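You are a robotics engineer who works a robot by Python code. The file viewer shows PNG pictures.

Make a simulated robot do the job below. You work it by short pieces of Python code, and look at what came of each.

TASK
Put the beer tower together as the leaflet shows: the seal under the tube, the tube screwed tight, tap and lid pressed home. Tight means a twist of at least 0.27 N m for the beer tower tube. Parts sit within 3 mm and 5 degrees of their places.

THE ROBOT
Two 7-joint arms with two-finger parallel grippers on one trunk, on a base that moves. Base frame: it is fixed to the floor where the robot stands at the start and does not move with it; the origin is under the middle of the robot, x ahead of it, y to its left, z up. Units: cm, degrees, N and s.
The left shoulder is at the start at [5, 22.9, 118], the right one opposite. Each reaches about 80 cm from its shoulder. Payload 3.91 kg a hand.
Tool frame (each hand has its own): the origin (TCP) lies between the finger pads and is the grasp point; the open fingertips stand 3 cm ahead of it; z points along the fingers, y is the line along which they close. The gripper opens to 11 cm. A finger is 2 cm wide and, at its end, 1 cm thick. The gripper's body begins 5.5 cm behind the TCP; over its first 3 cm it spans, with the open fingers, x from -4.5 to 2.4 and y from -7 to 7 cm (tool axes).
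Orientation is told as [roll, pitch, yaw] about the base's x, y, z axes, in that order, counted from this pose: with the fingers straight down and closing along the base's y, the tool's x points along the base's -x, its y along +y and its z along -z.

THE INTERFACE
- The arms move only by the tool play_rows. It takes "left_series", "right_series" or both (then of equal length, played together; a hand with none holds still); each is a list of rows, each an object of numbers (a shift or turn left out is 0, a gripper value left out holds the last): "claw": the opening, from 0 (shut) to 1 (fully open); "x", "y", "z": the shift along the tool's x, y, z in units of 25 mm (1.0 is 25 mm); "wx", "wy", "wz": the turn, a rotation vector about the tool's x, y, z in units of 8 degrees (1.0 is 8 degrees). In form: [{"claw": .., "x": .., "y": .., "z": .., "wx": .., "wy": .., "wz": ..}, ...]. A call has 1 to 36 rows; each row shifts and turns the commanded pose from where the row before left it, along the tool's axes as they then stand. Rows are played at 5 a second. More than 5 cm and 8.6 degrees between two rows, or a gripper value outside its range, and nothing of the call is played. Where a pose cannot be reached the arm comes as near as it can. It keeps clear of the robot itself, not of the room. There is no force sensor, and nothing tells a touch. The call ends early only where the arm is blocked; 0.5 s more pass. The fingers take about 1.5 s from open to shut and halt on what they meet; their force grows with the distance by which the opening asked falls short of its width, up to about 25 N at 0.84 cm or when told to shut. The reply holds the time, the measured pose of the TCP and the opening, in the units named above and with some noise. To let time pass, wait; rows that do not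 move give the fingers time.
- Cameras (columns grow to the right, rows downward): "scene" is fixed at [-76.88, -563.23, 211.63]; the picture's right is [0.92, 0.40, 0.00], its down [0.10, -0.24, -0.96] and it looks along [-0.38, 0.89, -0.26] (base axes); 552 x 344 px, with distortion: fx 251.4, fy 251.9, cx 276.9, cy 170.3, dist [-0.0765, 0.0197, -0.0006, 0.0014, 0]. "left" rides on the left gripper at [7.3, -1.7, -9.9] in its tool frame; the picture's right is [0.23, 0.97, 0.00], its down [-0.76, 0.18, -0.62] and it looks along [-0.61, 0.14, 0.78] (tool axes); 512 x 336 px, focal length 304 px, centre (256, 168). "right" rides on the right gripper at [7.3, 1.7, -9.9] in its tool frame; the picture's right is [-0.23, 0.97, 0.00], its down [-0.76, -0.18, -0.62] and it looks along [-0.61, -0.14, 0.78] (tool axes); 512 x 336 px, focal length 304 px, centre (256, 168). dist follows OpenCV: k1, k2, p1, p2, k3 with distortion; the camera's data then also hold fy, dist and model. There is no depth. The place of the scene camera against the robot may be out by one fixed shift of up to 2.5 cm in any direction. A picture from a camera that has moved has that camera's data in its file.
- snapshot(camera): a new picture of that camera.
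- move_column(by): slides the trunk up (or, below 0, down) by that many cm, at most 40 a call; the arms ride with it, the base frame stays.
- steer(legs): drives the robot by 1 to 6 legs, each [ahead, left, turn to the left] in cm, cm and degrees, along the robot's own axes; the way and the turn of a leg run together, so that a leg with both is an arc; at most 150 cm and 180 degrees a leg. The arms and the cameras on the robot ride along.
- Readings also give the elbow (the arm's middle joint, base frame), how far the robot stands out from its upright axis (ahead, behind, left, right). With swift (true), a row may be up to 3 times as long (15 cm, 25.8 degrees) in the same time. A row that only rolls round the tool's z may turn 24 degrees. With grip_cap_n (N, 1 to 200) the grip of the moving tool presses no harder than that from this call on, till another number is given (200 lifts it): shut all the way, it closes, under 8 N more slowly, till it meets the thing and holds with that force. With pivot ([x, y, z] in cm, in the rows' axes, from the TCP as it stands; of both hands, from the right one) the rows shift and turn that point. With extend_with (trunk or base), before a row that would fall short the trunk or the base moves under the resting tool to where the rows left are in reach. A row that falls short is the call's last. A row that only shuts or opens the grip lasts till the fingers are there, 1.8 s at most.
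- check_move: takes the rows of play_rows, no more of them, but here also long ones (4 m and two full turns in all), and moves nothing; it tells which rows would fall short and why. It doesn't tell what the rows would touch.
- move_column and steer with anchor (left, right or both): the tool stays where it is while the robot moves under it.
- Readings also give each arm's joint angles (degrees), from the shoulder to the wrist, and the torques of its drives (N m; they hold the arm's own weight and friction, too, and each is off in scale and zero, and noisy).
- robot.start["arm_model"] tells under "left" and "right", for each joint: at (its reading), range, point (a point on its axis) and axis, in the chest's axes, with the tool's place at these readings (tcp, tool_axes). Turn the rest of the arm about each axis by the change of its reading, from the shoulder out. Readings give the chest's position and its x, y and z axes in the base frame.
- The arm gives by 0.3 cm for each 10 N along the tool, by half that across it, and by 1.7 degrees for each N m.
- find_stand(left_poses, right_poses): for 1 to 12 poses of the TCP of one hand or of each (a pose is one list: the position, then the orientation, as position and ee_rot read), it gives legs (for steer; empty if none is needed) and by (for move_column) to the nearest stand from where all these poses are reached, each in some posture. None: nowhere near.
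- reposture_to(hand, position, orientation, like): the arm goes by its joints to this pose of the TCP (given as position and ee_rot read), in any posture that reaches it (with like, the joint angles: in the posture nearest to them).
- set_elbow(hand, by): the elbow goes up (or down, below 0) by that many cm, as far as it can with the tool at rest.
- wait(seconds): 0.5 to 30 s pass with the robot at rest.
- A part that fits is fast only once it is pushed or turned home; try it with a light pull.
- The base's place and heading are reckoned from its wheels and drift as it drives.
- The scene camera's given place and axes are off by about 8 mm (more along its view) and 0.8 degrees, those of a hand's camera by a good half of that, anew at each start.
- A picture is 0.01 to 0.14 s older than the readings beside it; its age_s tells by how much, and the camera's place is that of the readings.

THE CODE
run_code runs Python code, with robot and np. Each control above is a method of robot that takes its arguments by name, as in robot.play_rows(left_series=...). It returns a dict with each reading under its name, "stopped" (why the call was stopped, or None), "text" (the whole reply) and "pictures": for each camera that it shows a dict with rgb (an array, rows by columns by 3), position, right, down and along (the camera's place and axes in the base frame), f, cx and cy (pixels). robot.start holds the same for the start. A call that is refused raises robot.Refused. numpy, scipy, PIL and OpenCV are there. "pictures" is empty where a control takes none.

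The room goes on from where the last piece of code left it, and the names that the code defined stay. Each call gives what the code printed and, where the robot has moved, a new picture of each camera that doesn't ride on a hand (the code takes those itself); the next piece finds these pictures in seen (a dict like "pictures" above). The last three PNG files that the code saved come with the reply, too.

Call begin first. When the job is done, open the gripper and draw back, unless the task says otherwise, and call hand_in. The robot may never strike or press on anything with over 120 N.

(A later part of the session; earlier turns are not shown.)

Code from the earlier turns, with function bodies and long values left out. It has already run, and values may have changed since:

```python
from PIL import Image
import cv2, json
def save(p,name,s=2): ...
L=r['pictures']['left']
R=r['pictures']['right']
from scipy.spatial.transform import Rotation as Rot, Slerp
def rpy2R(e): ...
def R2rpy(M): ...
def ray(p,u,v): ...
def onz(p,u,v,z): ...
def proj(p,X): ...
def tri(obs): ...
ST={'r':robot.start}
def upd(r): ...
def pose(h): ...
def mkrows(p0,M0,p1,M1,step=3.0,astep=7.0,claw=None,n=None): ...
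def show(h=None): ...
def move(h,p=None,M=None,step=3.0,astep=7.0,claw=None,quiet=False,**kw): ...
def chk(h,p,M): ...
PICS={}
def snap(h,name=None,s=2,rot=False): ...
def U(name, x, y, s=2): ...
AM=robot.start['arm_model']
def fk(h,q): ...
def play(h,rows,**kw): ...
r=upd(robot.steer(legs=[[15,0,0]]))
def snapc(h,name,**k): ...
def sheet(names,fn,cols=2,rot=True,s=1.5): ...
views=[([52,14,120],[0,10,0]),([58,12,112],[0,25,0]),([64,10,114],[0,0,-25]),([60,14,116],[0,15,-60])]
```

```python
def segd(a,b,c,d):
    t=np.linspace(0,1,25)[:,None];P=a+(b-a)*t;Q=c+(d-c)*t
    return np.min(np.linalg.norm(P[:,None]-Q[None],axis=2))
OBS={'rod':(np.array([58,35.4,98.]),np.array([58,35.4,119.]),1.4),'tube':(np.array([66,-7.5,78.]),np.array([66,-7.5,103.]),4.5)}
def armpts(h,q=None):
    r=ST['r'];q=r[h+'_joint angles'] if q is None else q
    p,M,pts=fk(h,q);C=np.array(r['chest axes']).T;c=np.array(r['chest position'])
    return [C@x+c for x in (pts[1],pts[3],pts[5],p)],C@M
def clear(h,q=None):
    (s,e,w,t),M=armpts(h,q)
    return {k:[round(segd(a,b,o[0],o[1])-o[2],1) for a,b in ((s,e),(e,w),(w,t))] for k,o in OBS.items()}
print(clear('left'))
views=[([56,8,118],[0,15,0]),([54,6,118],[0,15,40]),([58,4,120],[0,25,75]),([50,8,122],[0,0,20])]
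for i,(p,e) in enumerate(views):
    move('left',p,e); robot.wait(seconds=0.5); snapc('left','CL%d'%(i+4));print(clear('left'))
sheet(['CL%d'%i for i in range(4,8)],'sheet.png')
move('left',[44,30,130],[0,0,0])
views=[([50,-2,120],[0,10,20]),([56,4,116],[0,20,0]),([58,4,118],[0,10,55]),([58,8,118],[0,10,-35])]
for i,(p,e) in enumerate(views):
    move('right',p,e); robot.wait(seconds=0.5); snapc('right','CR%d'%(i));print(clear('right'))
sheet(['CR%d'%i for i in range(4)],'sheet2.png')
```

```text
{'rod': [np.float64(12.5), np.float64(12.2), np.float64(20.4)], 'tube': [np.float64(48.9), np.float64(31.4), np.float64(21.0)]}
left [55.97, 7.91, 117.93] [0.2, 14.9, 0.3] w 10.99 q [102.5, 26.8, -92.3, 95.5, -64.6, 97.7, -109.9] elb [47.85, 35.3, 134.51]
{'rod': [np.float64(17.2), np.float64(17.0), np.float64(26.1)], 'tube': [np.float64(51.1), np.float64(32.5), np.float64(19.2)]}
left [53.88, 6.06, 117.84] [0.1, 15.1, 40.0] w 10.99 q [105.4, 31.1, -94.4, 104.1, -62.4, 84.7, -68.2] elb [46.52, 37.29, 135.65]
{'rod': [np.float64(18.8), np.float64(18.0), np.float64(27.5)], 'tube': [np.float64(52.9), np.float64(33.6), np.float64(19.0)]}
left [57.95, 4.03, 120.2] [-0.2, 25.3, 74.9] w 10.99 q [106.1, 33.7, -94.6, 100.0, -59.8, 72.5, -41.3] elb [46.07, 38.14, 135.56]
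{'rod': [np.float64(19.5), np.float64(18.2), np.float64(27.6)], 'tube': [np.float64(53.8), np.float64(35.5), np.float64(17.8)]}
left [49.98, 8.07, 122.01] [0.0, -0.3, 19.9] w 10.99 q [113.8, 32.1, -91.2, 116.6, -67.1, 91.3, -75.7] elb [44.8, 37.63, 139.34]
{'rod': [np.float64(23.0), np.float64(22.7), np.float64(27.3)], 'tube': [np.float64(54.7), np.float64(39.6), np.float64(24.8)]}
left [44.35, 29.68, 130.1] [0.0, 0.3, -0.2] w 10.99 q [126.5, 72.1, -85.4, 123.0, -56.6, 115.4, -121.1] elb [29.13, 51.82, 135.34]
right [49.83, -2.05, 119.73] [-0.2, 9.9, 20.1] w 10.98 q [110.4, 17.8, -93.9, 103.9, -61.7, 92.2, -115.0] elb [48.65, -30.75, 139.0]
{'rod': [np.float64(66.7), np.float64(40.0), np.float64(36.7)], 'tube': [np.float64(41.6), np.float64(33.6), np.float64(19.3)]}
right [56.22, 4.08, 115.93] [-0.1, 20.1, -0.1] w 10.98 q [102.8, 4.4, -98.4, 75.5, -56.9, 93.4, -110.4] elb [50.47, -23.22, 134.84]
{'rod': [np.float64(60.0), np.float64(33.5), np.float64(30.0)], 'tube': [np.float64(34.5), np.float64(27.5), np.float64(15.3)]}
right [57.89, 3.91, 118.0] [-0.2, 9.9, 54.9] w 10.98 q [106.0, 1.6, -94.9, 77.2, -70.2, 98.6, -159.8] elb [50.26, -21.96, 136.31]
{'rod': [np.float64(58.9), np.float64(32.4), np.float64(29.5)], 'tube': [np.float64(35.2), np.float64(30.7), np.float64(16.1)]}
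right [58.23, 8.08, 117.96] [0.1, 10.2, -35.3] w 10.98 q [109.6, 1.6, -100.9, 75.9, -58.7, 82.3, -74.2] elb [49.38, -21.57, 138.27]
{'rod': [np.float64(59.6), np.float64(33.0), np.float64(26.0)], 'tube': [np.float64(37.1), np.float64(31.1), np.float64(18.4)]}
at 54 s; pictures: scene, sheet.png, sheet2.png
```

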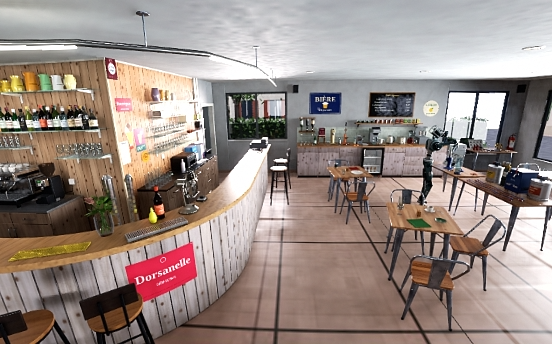

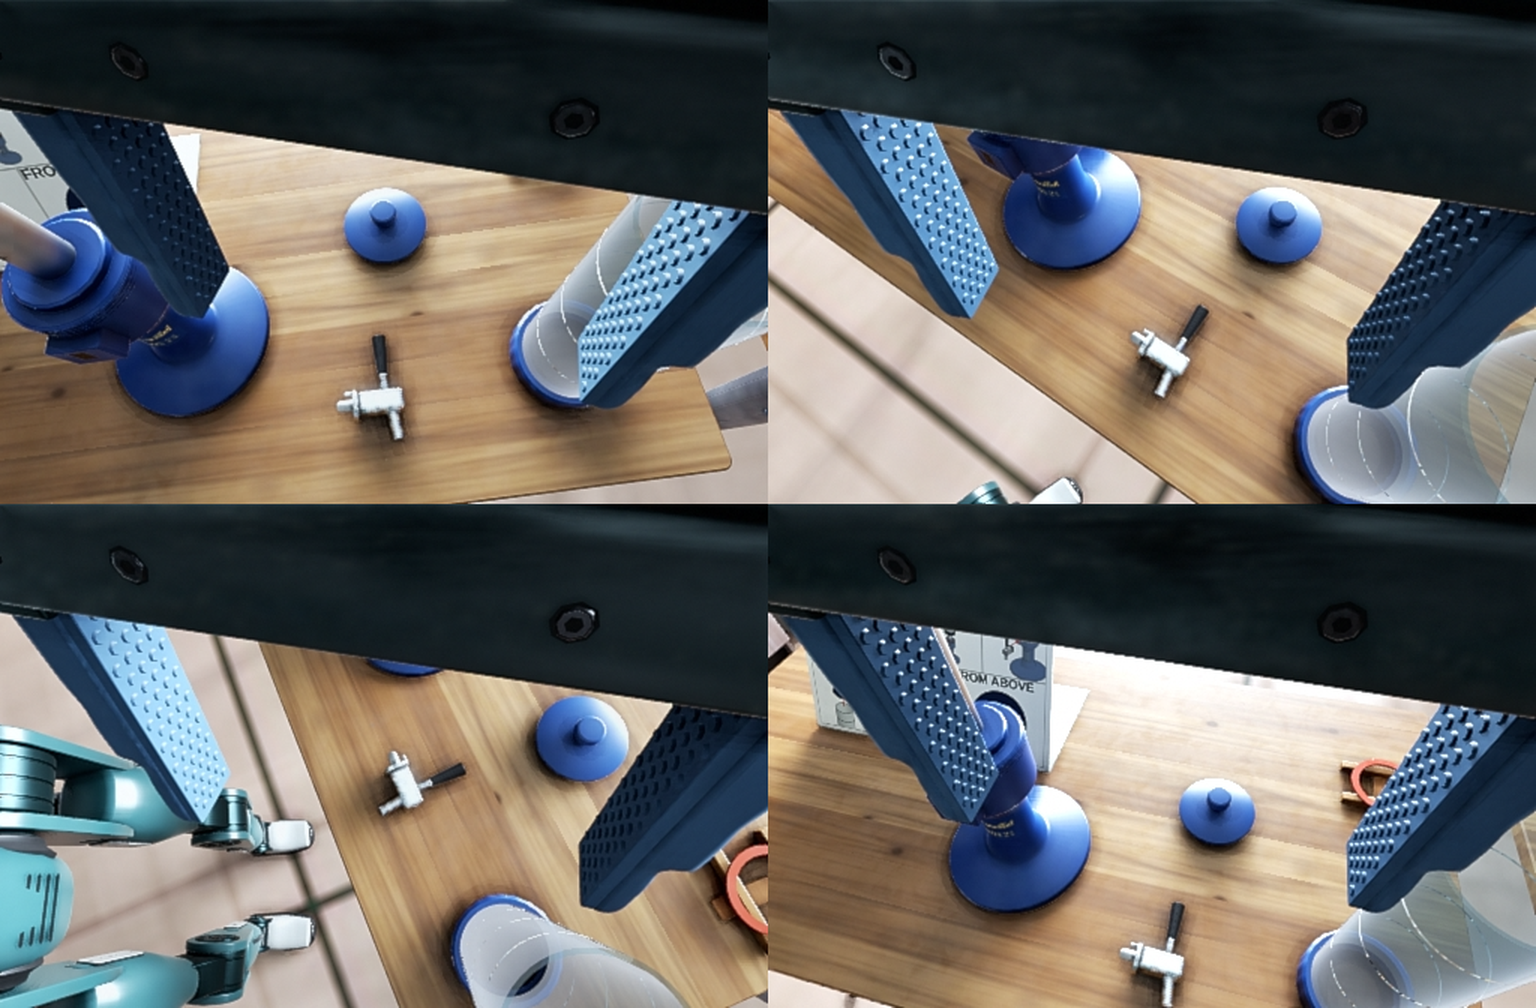

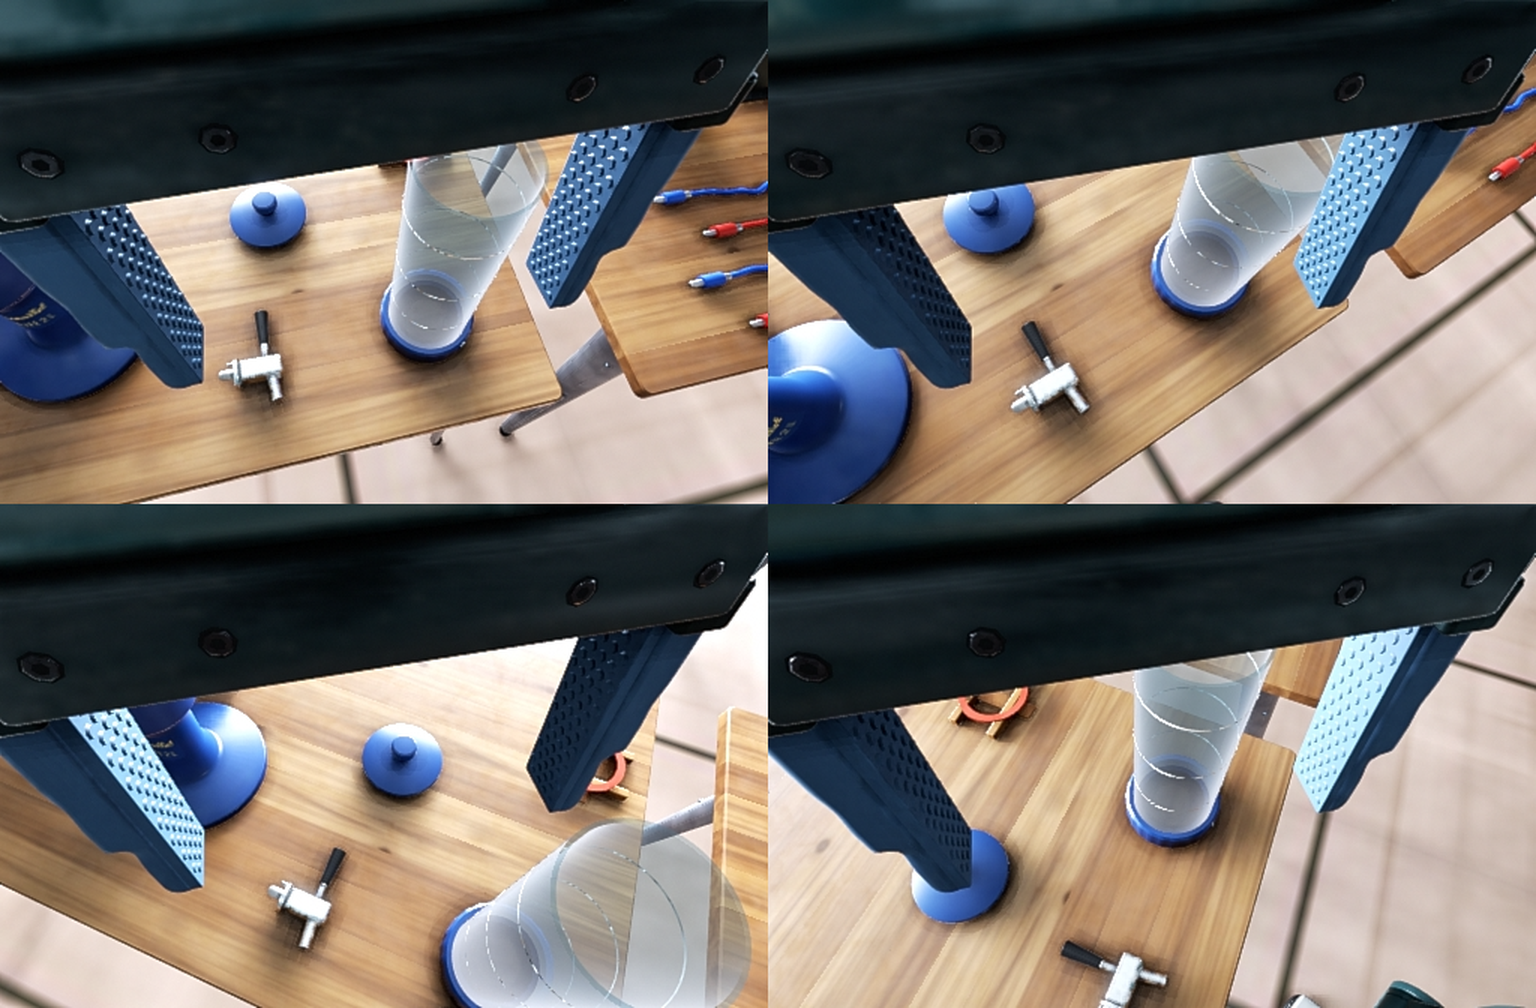

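```python
from scipy.optimize import least_squares
CAL={'left':np.zeros(6),'right':np.zeros(6)}
def camM(p): return np.stack([p['right'],p['down'],p['along']],1)
def corr(p,c=None,extra=None):
    c=CAL[p['hand']] if c is None else c
    if extra is not None: c=c+extra
    M=camM(p); u,_,vt=np.linalg.svd(M); M=u@vt
    M2=M@Rot.from_rotvec(c[3:],degrees=True).as_matrix()
    q=dict(p);q['position']=np.array(p['position'])+M@c[:3];q['right'],q['down'],q['along']=M2.T
    return q
def ortho(p,x0,x1,y0,y1,z,res=0.1,img=None):
    xs=np.arange(x1,x0,-res);ys=np.arange(y1,y0,-res)
    X,Y=np.meshgrid(xs,ys,indexing='ij');uv=proj(p,np.stack([X,Y,np.full_like(X,z)],-1)).astype(np.float32)
    return cv2.remap(p['rgb'] if img is None else img,uv[...,0],uv[...,1],cv2.INTER_CUBIC if img is None else cv2.INTER_NEAREST),X,Y
def woodmask(p):
    hsv=cv2.cvtColor(cv2.GaussianBlur(p['rgb'],(0,0),1),cv2.COLOR_RGB2HSV)
    m=((hsv[...,0]>=8)&(hsv[...,0]<=24)&(hsv[...,1]>45)&(hsv[...,2]>50)).astype(np.uint8)
    return cv2.erode(cv2.morphologyEx(m,cv2.MORPH_CLOSE,np.ones((3,3))),np.ones((5,5)),borderValue=0)
names=['CL%d'%i for i in range(8)]+['CR%d'%i for i in range(4)]
ZT=75.5
def matches(names,ZT,sr=14):
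    O={}
    for n in names:
        p=corr(PICS[n]);im,X,Y=ortho(p,35,110,-25,60,ZT);m,_,_=ortho(p,35,110,-25,60,ZT,img=woodmask(p))
        u=X*.944+Y*.33;v=-X*.33+Y*.944
        m=m*((u>47.5)&(v>-40)&(u<105)&(np.hypot(X-91,Y+3)>9))
        g=np.log(cv2.cvtColor(im,cv2.COLOR_RGB2GRAY).astype(np.float32)+10)
        g=cv2.GaussianBlur(g,(0,0),1.5)-cv2.GaussianBlur(g,(0,0),7)
        O[n]=(g,m.astype(np.uint8),p)
    out=[];H=22
    for i,a in enumerate(names):
        for b in names[i+1:]:
            ga,ma,pa=O[a];gb,mb,pb=O[b]
            mm=cv2.erode(ma*mb,np.ones((2*H+9,2*H+9)),borderValue=0)
            if mm.sum()==0: continue
            pts=cv2.goodFeaturesToTrack(ga,14,0.1,30,mask=mm,blockSize=21)
            if pts is None: continue
            for c,r_ in pts[:,0].astype(int):
                if min(c,r_)<H+sr or r_+H+sr>=ga.shape[0] or c+H+sr>=ga.shape[1]: continue
                res=cv2.matchTemplate(gb[r_-H-sr:r_+H+sr+1,c-H-sr:c+H+sr+1],ga[r_-H:r_+H+1,c-H:c+H+1],cv2.TM_CCOEFF_NORMED)
                _,mx,_,(j,k)=cv2.minMaxLoc(res)
                if mx<0.8 or min(j,k)<1 or max(j,k)>2*sr-1: continue
                w=res[k-1:k+2,j-1:j+2];gr=np.array([w[2,1]-w[0,1],w[1,2]-w[1,0]])/2
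                hxy=(w[2,2]+w[0,0]-w[0,2]-w[2,0])/4
                Hs=-np.array([[w[2,1]+w[0,1]-2*w[1,1],hxy],[hxy,w[1,2]+w[1,0]-2*w[1,1]]])
                ev,V=np.linalg.eigh(Hs)
                if ev[0]<0.002: continue
                d=np.linalg.solve(Hs,gr)+[k-sr,j-sr]
                Pa=np.array([X[r_,c],Y[r_,c],ZT]);Pb=Pa-np.array([d[0],d[1],0])*0.1
                out.append((a,b,proj(pa,Pa),proj(pb,Pb),(V*np.sqrt(np.minimum(ev,0.04)/0.04)).T))
    return out
def onzv(p,uv,z):
    d=p['along']+np.outer((uv[:,0]-p['cx'])/p['f'],p['right'])+np.outer((uv[:,1]-p['cy'])/p['f'],p['down'])
    return p['position']+d*((z-p['position'][2])/d[:,2])[:,None]
def solve(ms,names):
    A=np.array([names.index(m[0]) for m in ms]);B=np.array([names.index(m[1]) for m in ms]);ua=np.array([m[2] for m in ms]);ub=np.array([m[3] for m in ms]);W=np.array([m[4] for m in ms])
    def f(x):
        Pa=np.zeros((len(ms),3));Pb=Pa.copy()
        for i,n in enumerate(names):
            p=corr(PICS[n],x[:6] if PICS[n]['hand']=='left' else x[6:12],x[13+6*i:19+6*i])
            Pa[A==i]=onzv(p,ua[A==i],x[12]);Pb[B==i]=onzv(p,ub[B==i],x[12])
        e=np.einsum('nij,nj->ni',W,(Pa-Pb)[:,:2])/0.04
        return np.r_[e.ravel(),x[:12]/0.35,x[13:]/np.tile([.04]*3+[.08]*3,len(names))]
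    x0=np.r_[CAL['left'],CAL['right'],ZT,np.zeros(6*len(names))]
    s=least_squares(f,x0,loss='soft_l1')
    cov=np.linalg.inv(s.jac.T@s.jac)
    print('n',len(ms),'med res',np.median(np.abs(f(x0)[:2*len(ms)])),np.median(np.abs(s.fun[:2*len(ms)])))
    print(s.x[:13].round(2),np.sqrt(np.diag(cov))[:13].round(2),'viewnoise',s.x[13:].reshape(-1,6).std(0).round(3))
    return s.x
for it in range(2):
    ms=matches(names,ZT);x=solve(ms,names);CAL['left']=x[:6];CAL['right']=x[6:12];ZT=x[12]
```

```text
n 136 med res 7.384701742169987 0.16917439333475087
[ 1.000e-01  1.400e-01  1.150e+00 -1.600e-01  5.800e-01 -1.300e-01
 -2.300e-01 -5.000e-02 -2.000e-02  1.600e-01  1.500e-01  5.000e-02
  7.361e+01] [0.12 0.14 0.18 0.13 0.13 0.17 0.15 0.17 0.19 0.15 0.17 0.18 0.3 ] viewnoise [0.017 0.013 0.01  0.054 0.056 0.029]
n 143 med res 1.5152510268901698 0.1476795355362965
[ 7.00e-02  4.00e-02  1.11e+00 -2.70e-01  6.00e-01 -7.00e-02 -2.70e-01
  1.10e-01 -1.10e-01  2.90e-01  1.60e-01  9.00e-02  7.36e+01] [0.12 0.15 0.2  0.14 0.14 0.17 0.16 0.19 0.2  0.18 0.17 0.18 0.3 ] viewnoise [0.015 0.014 0.017 0.053 0.058 0.034]
at 54 s; pictures: none, as the robot has not moved
```

```python
np.set_printoptions(precision=2,suppress=True)
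def draw(name,polys,fn,crop=None,s=4,rot=True,colors=None,raw=False):
    p=PICS[name] if raw else corr(PICS[name]);im=p['rgb']
    x0,y0,x1,y1=crop if crop else (0,0,512,336)   # in displayed (rotated) px
    if rot: im=im[::-1,::-1]
    im=cv2.resize(np.ascontiguousarray(im[y0:y1,x0:x1]),None,fx=s,fy=s,interpolation=cv2.INTER_CUBIC)
    cols=colors or [(0,255,0),(255,255,0),(255,0,255),(0,255,255),(255,128,0)]
    for i,P in enumerate(polys):
        uv=proj(p,np.atleast_2d(P))
        if rot: uv=np.array([511,335])-uv
        uv=((uv-[x0,y0]+0.5)*s-0.5)
        if len(uv)==1: cv2.circle(im,tuple(np.round(uv[0]).astype(int)),3,cols[i%len(cols)],-1)
        else: cv2.polylines(im,[np.round(uv*16).astype(np.int32)],False,cols[i%len(cols)],1,cv2.LINE_AA,4)
    if fn: Image.fromarray(im).save(fn)
    return im
def T2W(name,P): 
    t,M=PICS[name]['tcp'];return t+np.array(P,float)@M.T
ims=[]
for n in ['CL2','CR2']:
    pol=[T2W(n,[[-1,y,-3],[-1,y,3],[1,y,3],[1,y,-3]]) for y in (-5.5,5.5)]
    ims.append(draw(n,pol,None,(0,60,512,300),3))
Image.fromarray(np.vstack(ims)).save('a.png')
```

```text
at 54 s; pictures: a.png
```

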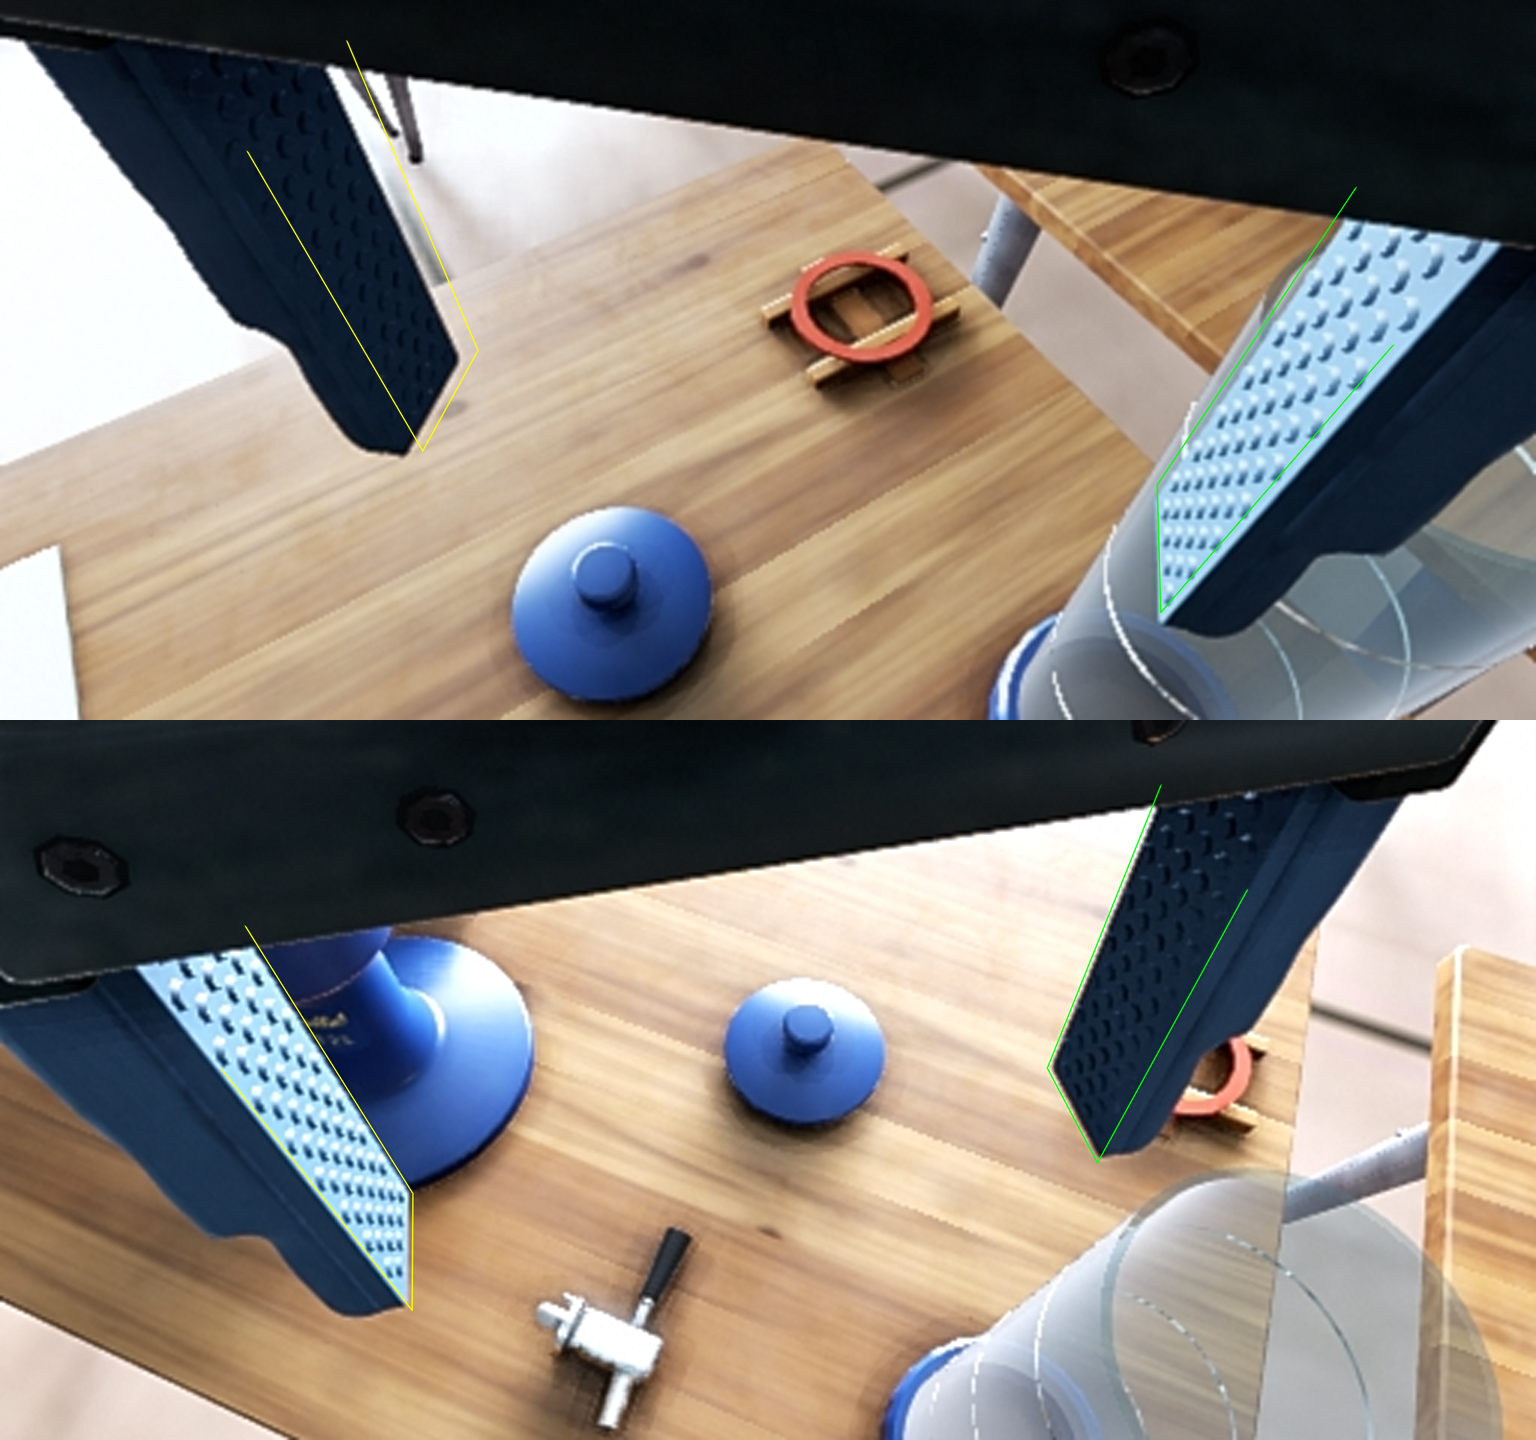

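```python
def D2U(x,y,s,crop=(0,0)): return np.array([511-((x+0.5)/s-0.5+crop[0]),335-((y+0.5)/s-0.5+crop[1])])
FING=[('CL2',(-1,1),(458,357)),('CL2',(1,1),(405,456)),('CL2',(-1,-1),(1156,487)),('CL2',(1,-1),(1163,625)),
      ('CR2',(-1,1),(407,476)),('CR2',(1,1),(405,588)),('CR2',(-1,-1),(1052,348)),('CR2',(1,-1),(1101,437))]
# nominal camera in tool frame, averaged
NOM={}
for h in ['left','right']:
    ps=[PICS[n] for n in names if PICS[n]['hand']==h]
    pos=np.mean([p['tcp'][1].T@(p['position']-p['tcp'][0]) for p in ps],0);M=Rot.from_matrix([p['tcp'][1].T@camM(p) for p in ps]).mean().as_matrix()
    NOM[h]=dict(position=pos,right=M[:,0],down=M[:,1],along=M[:,2],f=ps[0]['f'],cx=ps[0]['cx'],cy=ps[0]['cy'],hand=h);print(pos,M.T)
def solve2(ms,names):
    A=np.array([names.index(m[0]) for m in ms]);B=np.array([names.index(m[1]) for m in ms]);ua=np.array([m[2] for m in ms]);ub=np.array([m[3] for m in ms]);W=np.array([m[4] for m in ms])
    def f(x,pr=False):
        Pa=np.zeros((len(ms),3));Pb=Pa.copy()
        for i,n in enumerate(names):
            p=corr(PICS[n],x[:6] if PICS[n]['hand']=='left' else x[6:12],x[16+6*i:22+6*i])
            Pa[A==i]=onzv(p,ua[A==i],x[12]);Pb[B==i]=onzv(p,ub[B==i],x[12])
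        e=np.einsum('nij,nj->ni',W,(Pa-Pb)[:,:2])/0.025
        fe=[]
        for n,(sx,sy),d in FING:
            h=PICS[n]['hand'];p=corr(NOM[h],x[:6] if h=='left' else x[6:12])
            fe.append(proj(p,[sx*(1+x[13]),sy*(5.5+x[14]),3+x[15]])-D2U(*d,3,(0,60)))
        if pr: print(np.array(fe).ravel())
        return np.r_[e.ravel(),np.ravel(fe)/0.6,x[:12]/0.5,x[13:16]/0.08,x[16:]/np.tile([.03]*3+[.07]*3,len(names))]
    x0=np.r_[CAL['left'],CAL['right'],ZT,0,0,0,np.zeros(6*len(names))]
    s=least_squares(f,x0,loss='soft_l1');f(s.x,True)
    cov=np.linalg.inv(s.jac.T@s.jac)
    print('n',len(ms),'med res',np.median(np.abs(s.fun[:2*len(ms)])))
    print(s.x[:16],np.sqrt(np.diag(cov))[:16],'viewnoise',s.x[16:].reshape(-1,6).std(0))
    return s.x
x=solve2(ms,names);CAL['left']=x[:6];CAL['right']=x[6:12];ZT=x[12]
ims=[ortho(corr(PICS[n]),48,68,2,22,ZT+1.5,0.04)[0] for n in ['CL1','CL3','CL4','CR1','CR2','CL6']]
Image.fromarray(np.vstack([np.hstack(ims[:3]),np.hstack(ims[3:])])).save('a.png')
```

```text
[ 7.41 -1.73 -9.89] [[ 0.23  0.97 -0.  ]
 [-0.76  0.18 -0.62]
 [-0.61  0.14  0.78]]
[ 7.3   1.68 -9.87] [[-0.23  0.97  0.  ]
 [-0.76 -0.18 -0.62]
 [-0.61 -0.14  0.78]]
[-0.49  0.19  0.32  0.08 -0.73 -2.33  0.22  1.53  0.16  0.17 -0.11 -0.3
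  0.25  0.33  0.21 -0.54]
n 143 med res 0.21019231877934824
[-0.03  0.14  1.24 -0.2   0.63  0.07 -0.12  0.08 -0.01  0.3   0.04  0.21
 73.73 -0.04  0.04  0.  ] [0.03 0.06 0.13 0.08 0.07 0.13 0.03 0.06 0.14 0.08 0.1  0.12 0.21 0.02
 0.05 0.07] viewnoise [0.02 0.01 0.02 0.05 0.07 0.04]
at 54 s; pictures: a.png
```

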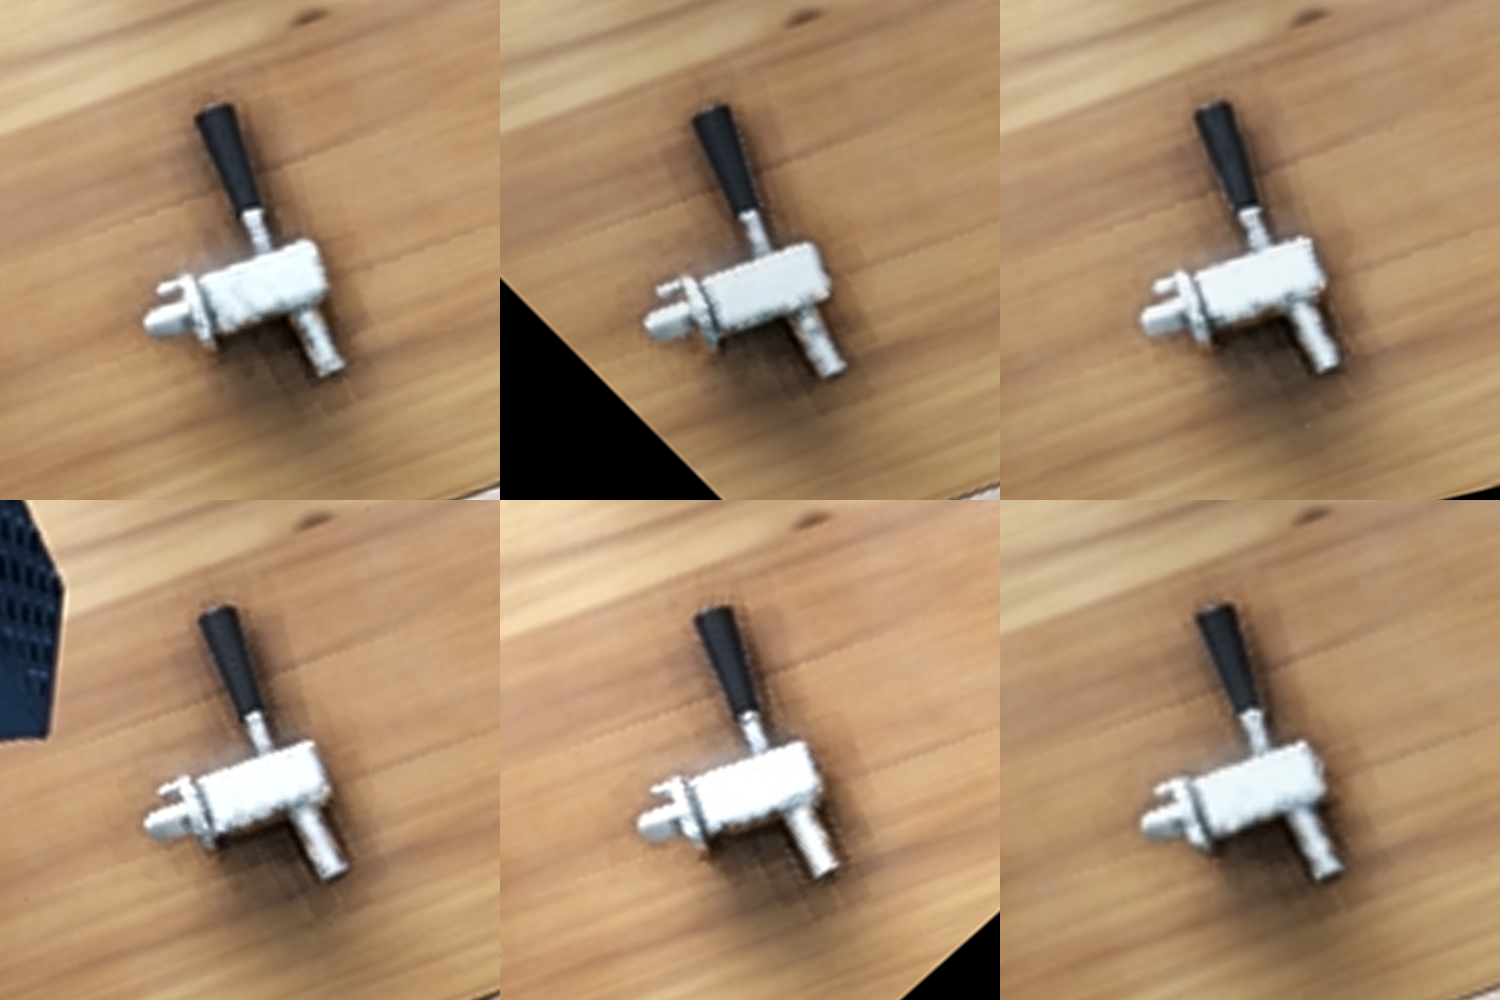

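```python
NOM['left']['position']=np.array([7.3,-1.69,-9.88]);NOM['right']['position']=np.array([7.3,1.69,-9.88])
x=solve2(ms,names);CAL['left']=x[:6];CAL['right']=x[6:12];ZT=x[12]
for n in ['L6','R6','L1','L2','R2','L0','R0','L3','L4']: PICS[n]['hand']='left' if n[0]=='L' else 'right'
def snapc(h,name,w=0.5):
    if w: upd(robot.wait(seconds=w))
    r=robot.snapshot(camera=h); p=dict(r['pictures'][h]); p['hand']=h
    # tool pose that belongs to the picture
    Mt=camM(p)@camM(NOM[h]).T;u,_,vt=np.linalg.svd(Mt);Mt=u@vt
    p['tcp']=(p['position']-Mt@NOM[h]['position'],Mt); PICS[name]=p
    return p
def circ(c,r,n=60,a0=0,a1=360):
    a=np.radians(np.linspace(a0,a1,n));return np.array(c,float)+np.stack([r*np.cos(a),r*np.sin(a),0*a],1)
for z in (76,77):
    ims=[ortho(corr(PICS[n]),84,102,-13,5,z,0.04)[0] for n in ['CL2','L6','R6']]
    Image.fromarray(np.hstack(ims)).save('a%d.png'%z)
```

```text
[-0.25  0.14  0.69 -0.03 -1.   -2.68 -0.05  1.01  0.02  0.28 -0.23 -0.14
  0.46  0.17  0.49 -0.7 ]
n 143 med res 0.20458930373754025
[-0.06  0.05  1.22 -0.27  0.68  0.03 -0.14  0.09  0.01  0.31  0.08  0.16
 73.73 -0.04  0.02 -0.02] [0.03 0.06 0.13 0.08 0.07 0.12 0.04 0.06 0.14 0.09 0.1  0.12 0.21 0.02
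 0.05 0.08] viewnoise [0.01 0.01 0.03 0.05 0.07 0.04]
at 54 s; pictures: a76.png, a77.png
```

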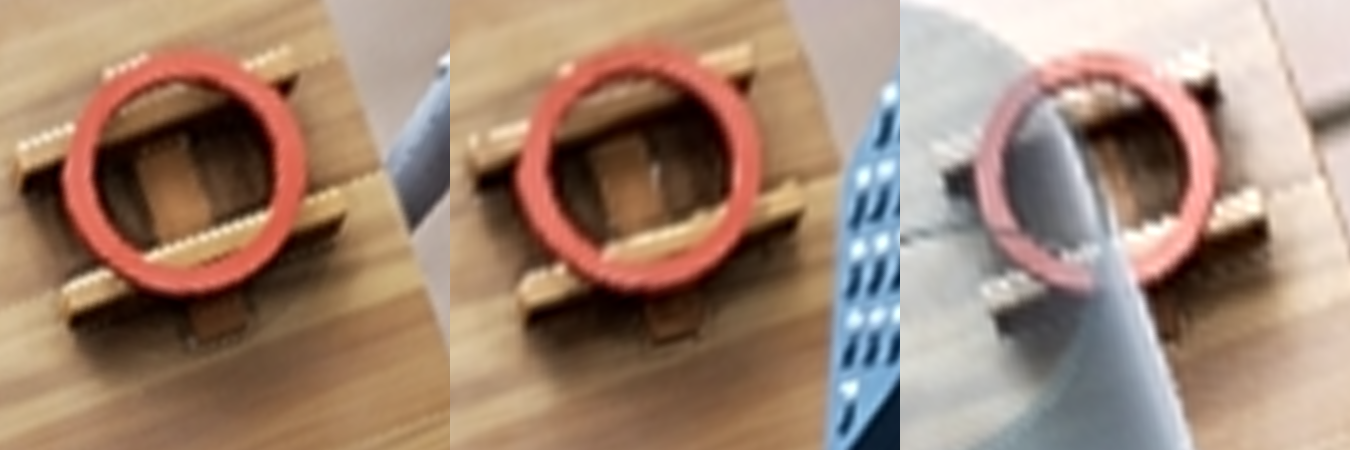

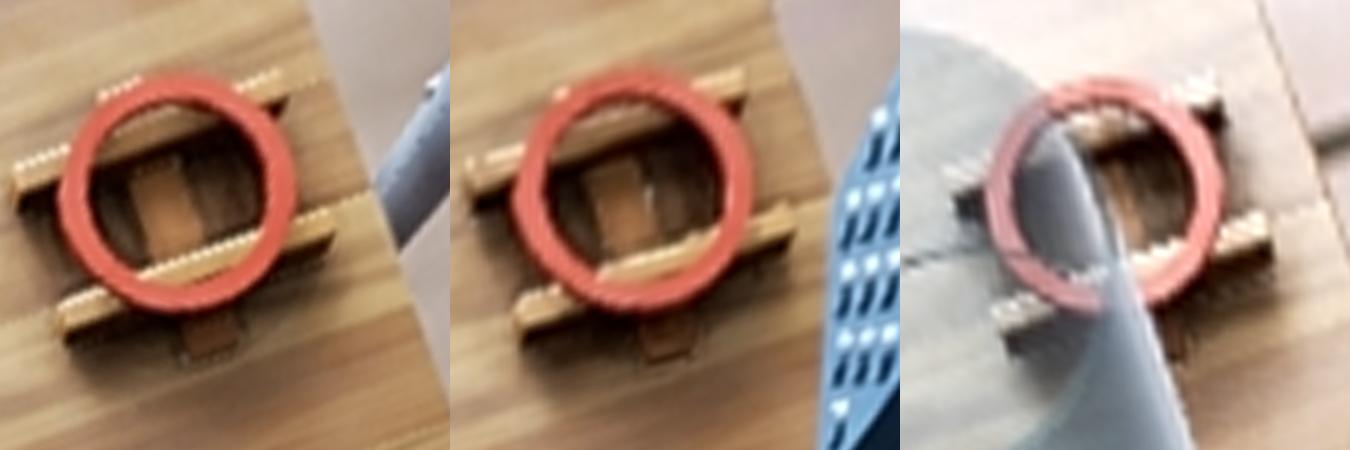

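```python
move('right',[46,-22,126],[0,-10,10])
views=[([46,31,122],[0,10,10]),([46,31,110],[0,-10,10]),([47,22,112],[0,-5,40])]
for i,(p,e) in enumerate(views):
    move('left',p,e); snapc('left','SL%d'%(i));print(clear('left'))
sheet(['SL%d'%i for i in range(3)],'sheet.png')
```

```text
right [45.97, -22.09, 126.21] [0.0, -10.0, 10.3] w 10.98 q [126.3, 64.2, -90.4, 133.4, -64.8, 97.2, -118.9] elb [32.19, -50.02, 137.51]
left [46.01, 30.99, 122.22] [0.2, 9.8, 10.0] w 10.99 q [114.7, 75.0, -91.9, 122.7, -63.4, 109.8, -117.4] elb [29.05, 52.34, 132.69]
{'rod': [np.float64(33.5), np.float64(22.4), np.float64(11.8)], 'tube': [np.float64(56.1), np.float64(52.4), np.float64(42.9)]}
left [45.99, 31.1, 109.64] [0.0, -9.8, 10.5] w 10.99 q [99.0, 87.1, -99.5, 141.5, -98.9, 85.1, -114.8] elb [23.97, 53.93, 128.31]
{'rod': [np.float64(36.1), np.float64(17.2), np.float64(11.4)], 'tube': [np.float64(56.1), np.float64(46.8), np.float64(39.4)]}
left [46.78, 21.98, 112.01] [0.0, -5.0, 39.8] w 10.99 q [104.3, 62.2, -99.4, 138.1, -87.7, 89.3, -64.8] elb [35.86, 49.48, 132.26]
{'rod': [np.float64(27.8), np.float64(19.3), np.float64(16.1)], 'tube': [np.float64(56.1), np.float64(40.3), np.float64(31.8)]}
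at 62 s; pictures: scene, sheet.png
```

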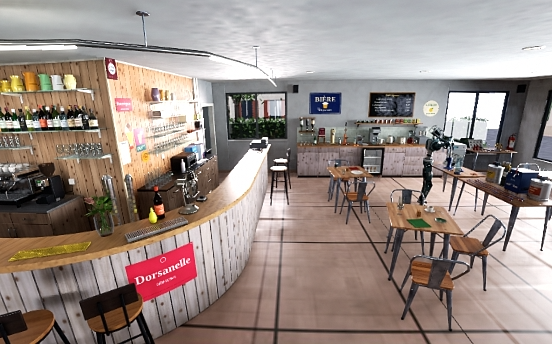

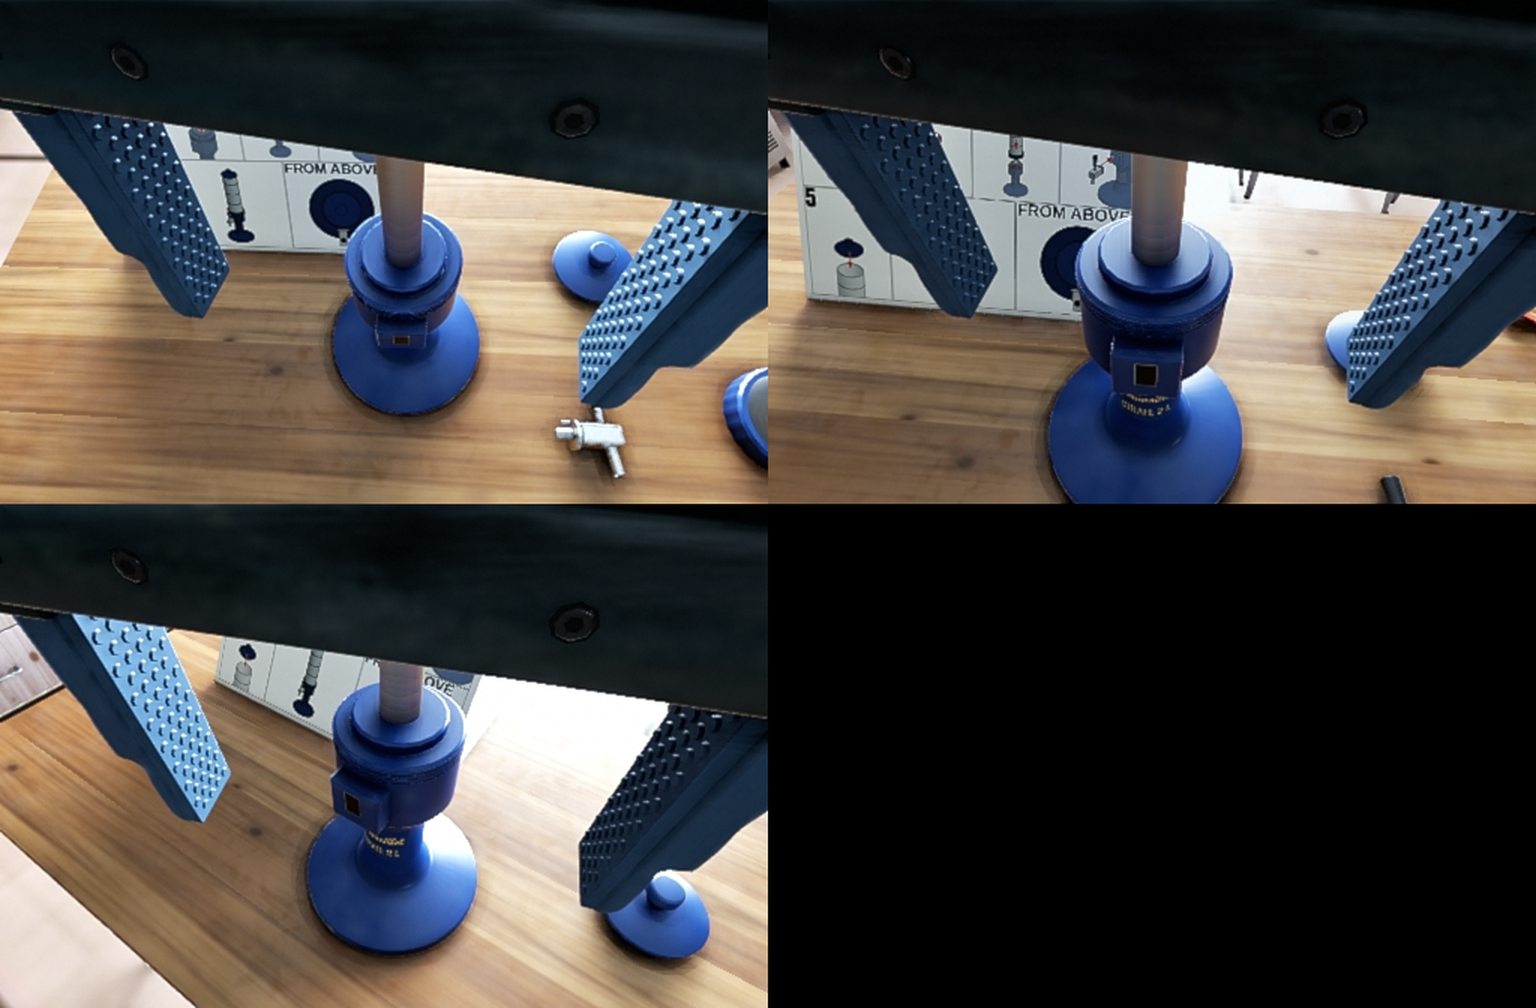

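```python
CR={'SL1':(195,130,323,290),'SL2':(205,105,333,265),'SL0':(205,125,333,285)}
ims=[draw(n,[],None,CR[n],6) for n in ['SL1','SL2']]
Image.fromarray(np.hstack(ims)).save('a.png')
```

```text
at 62 s; pictures: a.png
```

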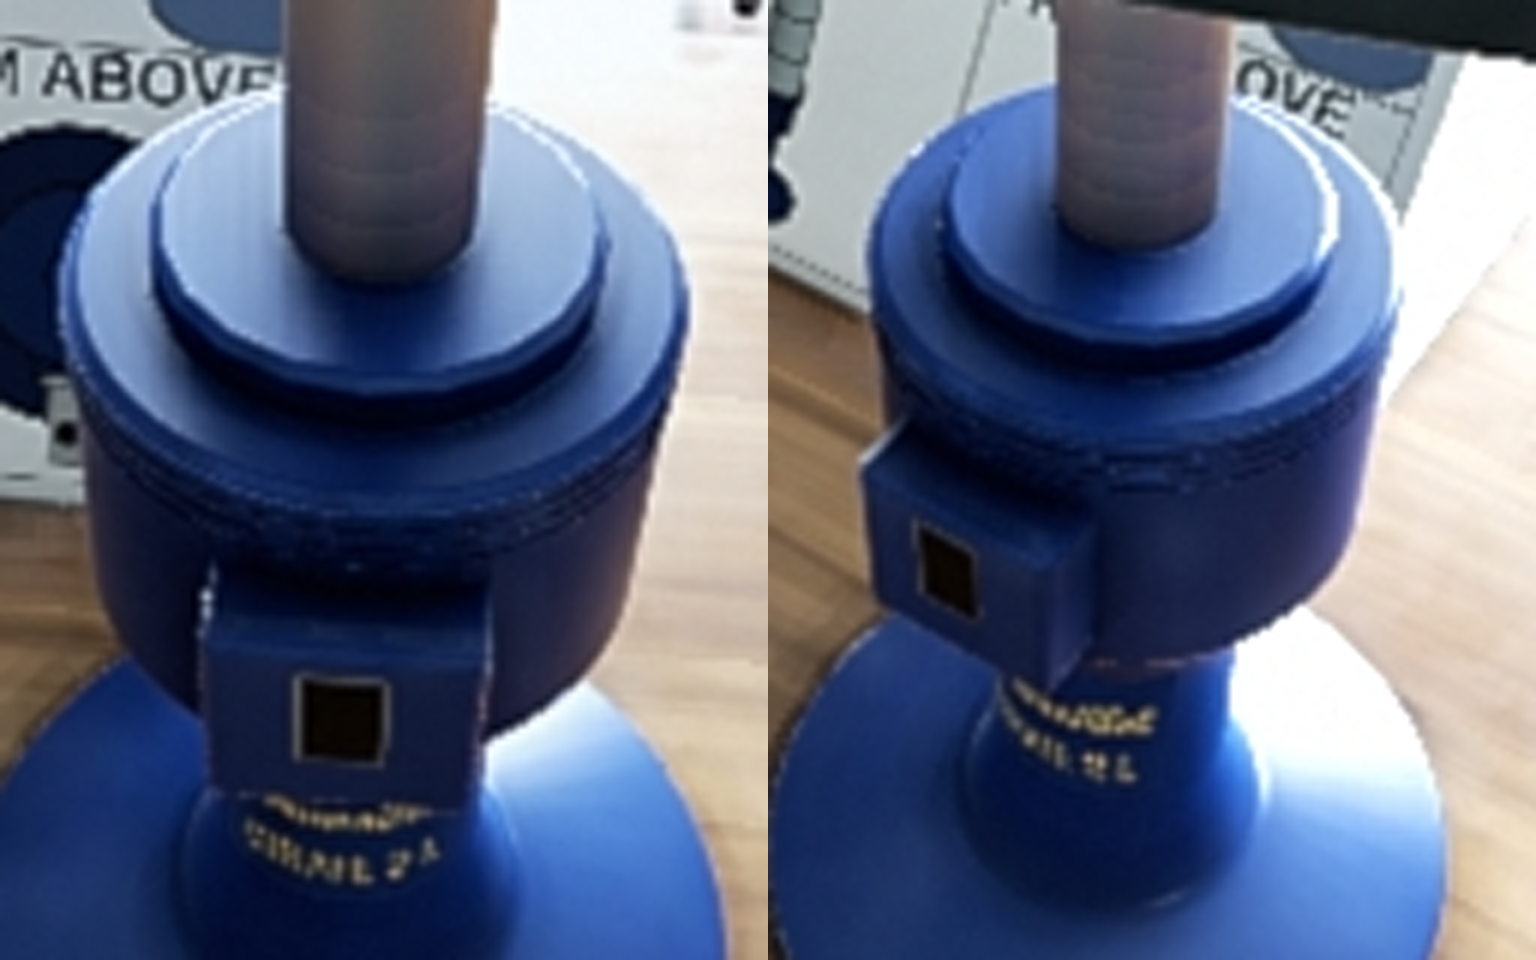

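```python
def P(name,x,y,s,crop): return (corr(PICS[name]),*D2U(x,y,s,crop[:2]))
A=lambda x,y:P('SL1',x,y,6,CR['SL1']);B=lambda x,y:P('SL2',x-768,y,6,CR['SL2'])
for a,b in [((297,677),(915,519)),((388,681),(975,549)),((383,765),(980,620)),((298,761),(922,589)),((205,625),(862,465)),((485,638),(1050,560))]:
    print(tri([A(*a),B(*b)]))
def fitcirc(obs,x0,fix={}):
    free=[i for i in range(4) if i not in fix]
    def full(y):
        x=np.array(x0,float);x[free]=y
        for k,v in fix.items(): x[k]=v
        return x
    def f(y):
        x=full(y);return [np.hypot(*(onz(p,u,v,x[2])[:2]-x[:2]))-x[3] for p,u,v in obs]
    s=least_squares(f,np.array(x0,float)[free]);return full(s.x),np.round(s.fun,2)
sp=[A(163,230),A(215,330),A(300,365),A(380,375),A(480,360),A(560,315),A(597,230),A(560,160),A(200,150),B(955,205),B(985,275),B(1060,315),B(1150,327),B(1250,305),B(1310,255),B(1322,205),B(1280,135)]
print('spigot top',fitcirc(sp,[58,35,98,3.5]))
hd=[A(70,280),A(110,385),A(240,475),A(380,497),A(520,475),A(640,385),A(680,290),A(640,180),A(130,160),B(876,255),B(920,345),B(1020,415),B(1150,435),B(1300,395),B(1375,320),B(1388,240),B(1340,150),B(920,160)]
print('head top',fitcirc(hd,[58,35,98,5]))
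rb=[A(290,235),A(320,268),A(380,284),A(440,268),A(472,230),B(1058,205),B(1085,238),B(1140,250),B(1190,235),B(1217,205)]
print('rod base',fitcirc(rb,[58,35,98,1.5]))
```

```text
(array([52.69, 34.6 , 94.43]), [0.03, 0.03])
(array([53.15, 33.33, 94.51]), [0.03, 0.03])
(array([53.16, 33.31, 92.29]), [0.0, 0.0])
(array([52.66, 34.55, 92.32]), [0.02, 0.02])
(array([52.53, 36.04, 94.86]), [0.14, 0.14])
(array([54.01, 32.15, 94.96]), [0.16, 0.16])
spigot top (array([58.88, 36.12, 97.97,  3.47]), array([ 0.01,  0.09, -0.03, -0.08, -0.09, -0.04,  0.06,  0.05, -0.01,
       -0.05,  0.07,  0.03,  0.01,  0.02,  0.03,  0.  , -0.08]))
head top (array([58.89, 36.11, 96.98,  4.97]), array([ 0.06,  0.01,  0.  , -0.08, -0.1 , -0.18,  0.02,  0.25,  0.07,
        0.01, -0.  ,  0.17,  0.15,  0.03, -0.08, -0.13, -0.02, -0.17]))
rod base (array([58.85, 36.11, 98.04,  1.5 ]), array([-0.02, -0.01, -0.02, -0.06,  0.  ,  0.  ,  0.06,  0.04, -0.02,
        0.03]))
at 62 s; pictures: none, as the robot has not moved
```

```python
SA=np.array([58.87,36.11])
ims=[draw('R6',[],None,(110,170,238,336),5),draw('CR2',[],None,(285,170,512,336),5)[:, :896]]
Image.fromarray(np.hstack(ims)).save('a.png')
ims=[draw('CR0',[],None,(240,80,380,250),5),draw('L6',[],None,(340,166,505,336),5)]
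Image.fromarray(np.hstack(ims)).save('b.png')
```

```text
at 62 s; pictures: a.png, b.png
```

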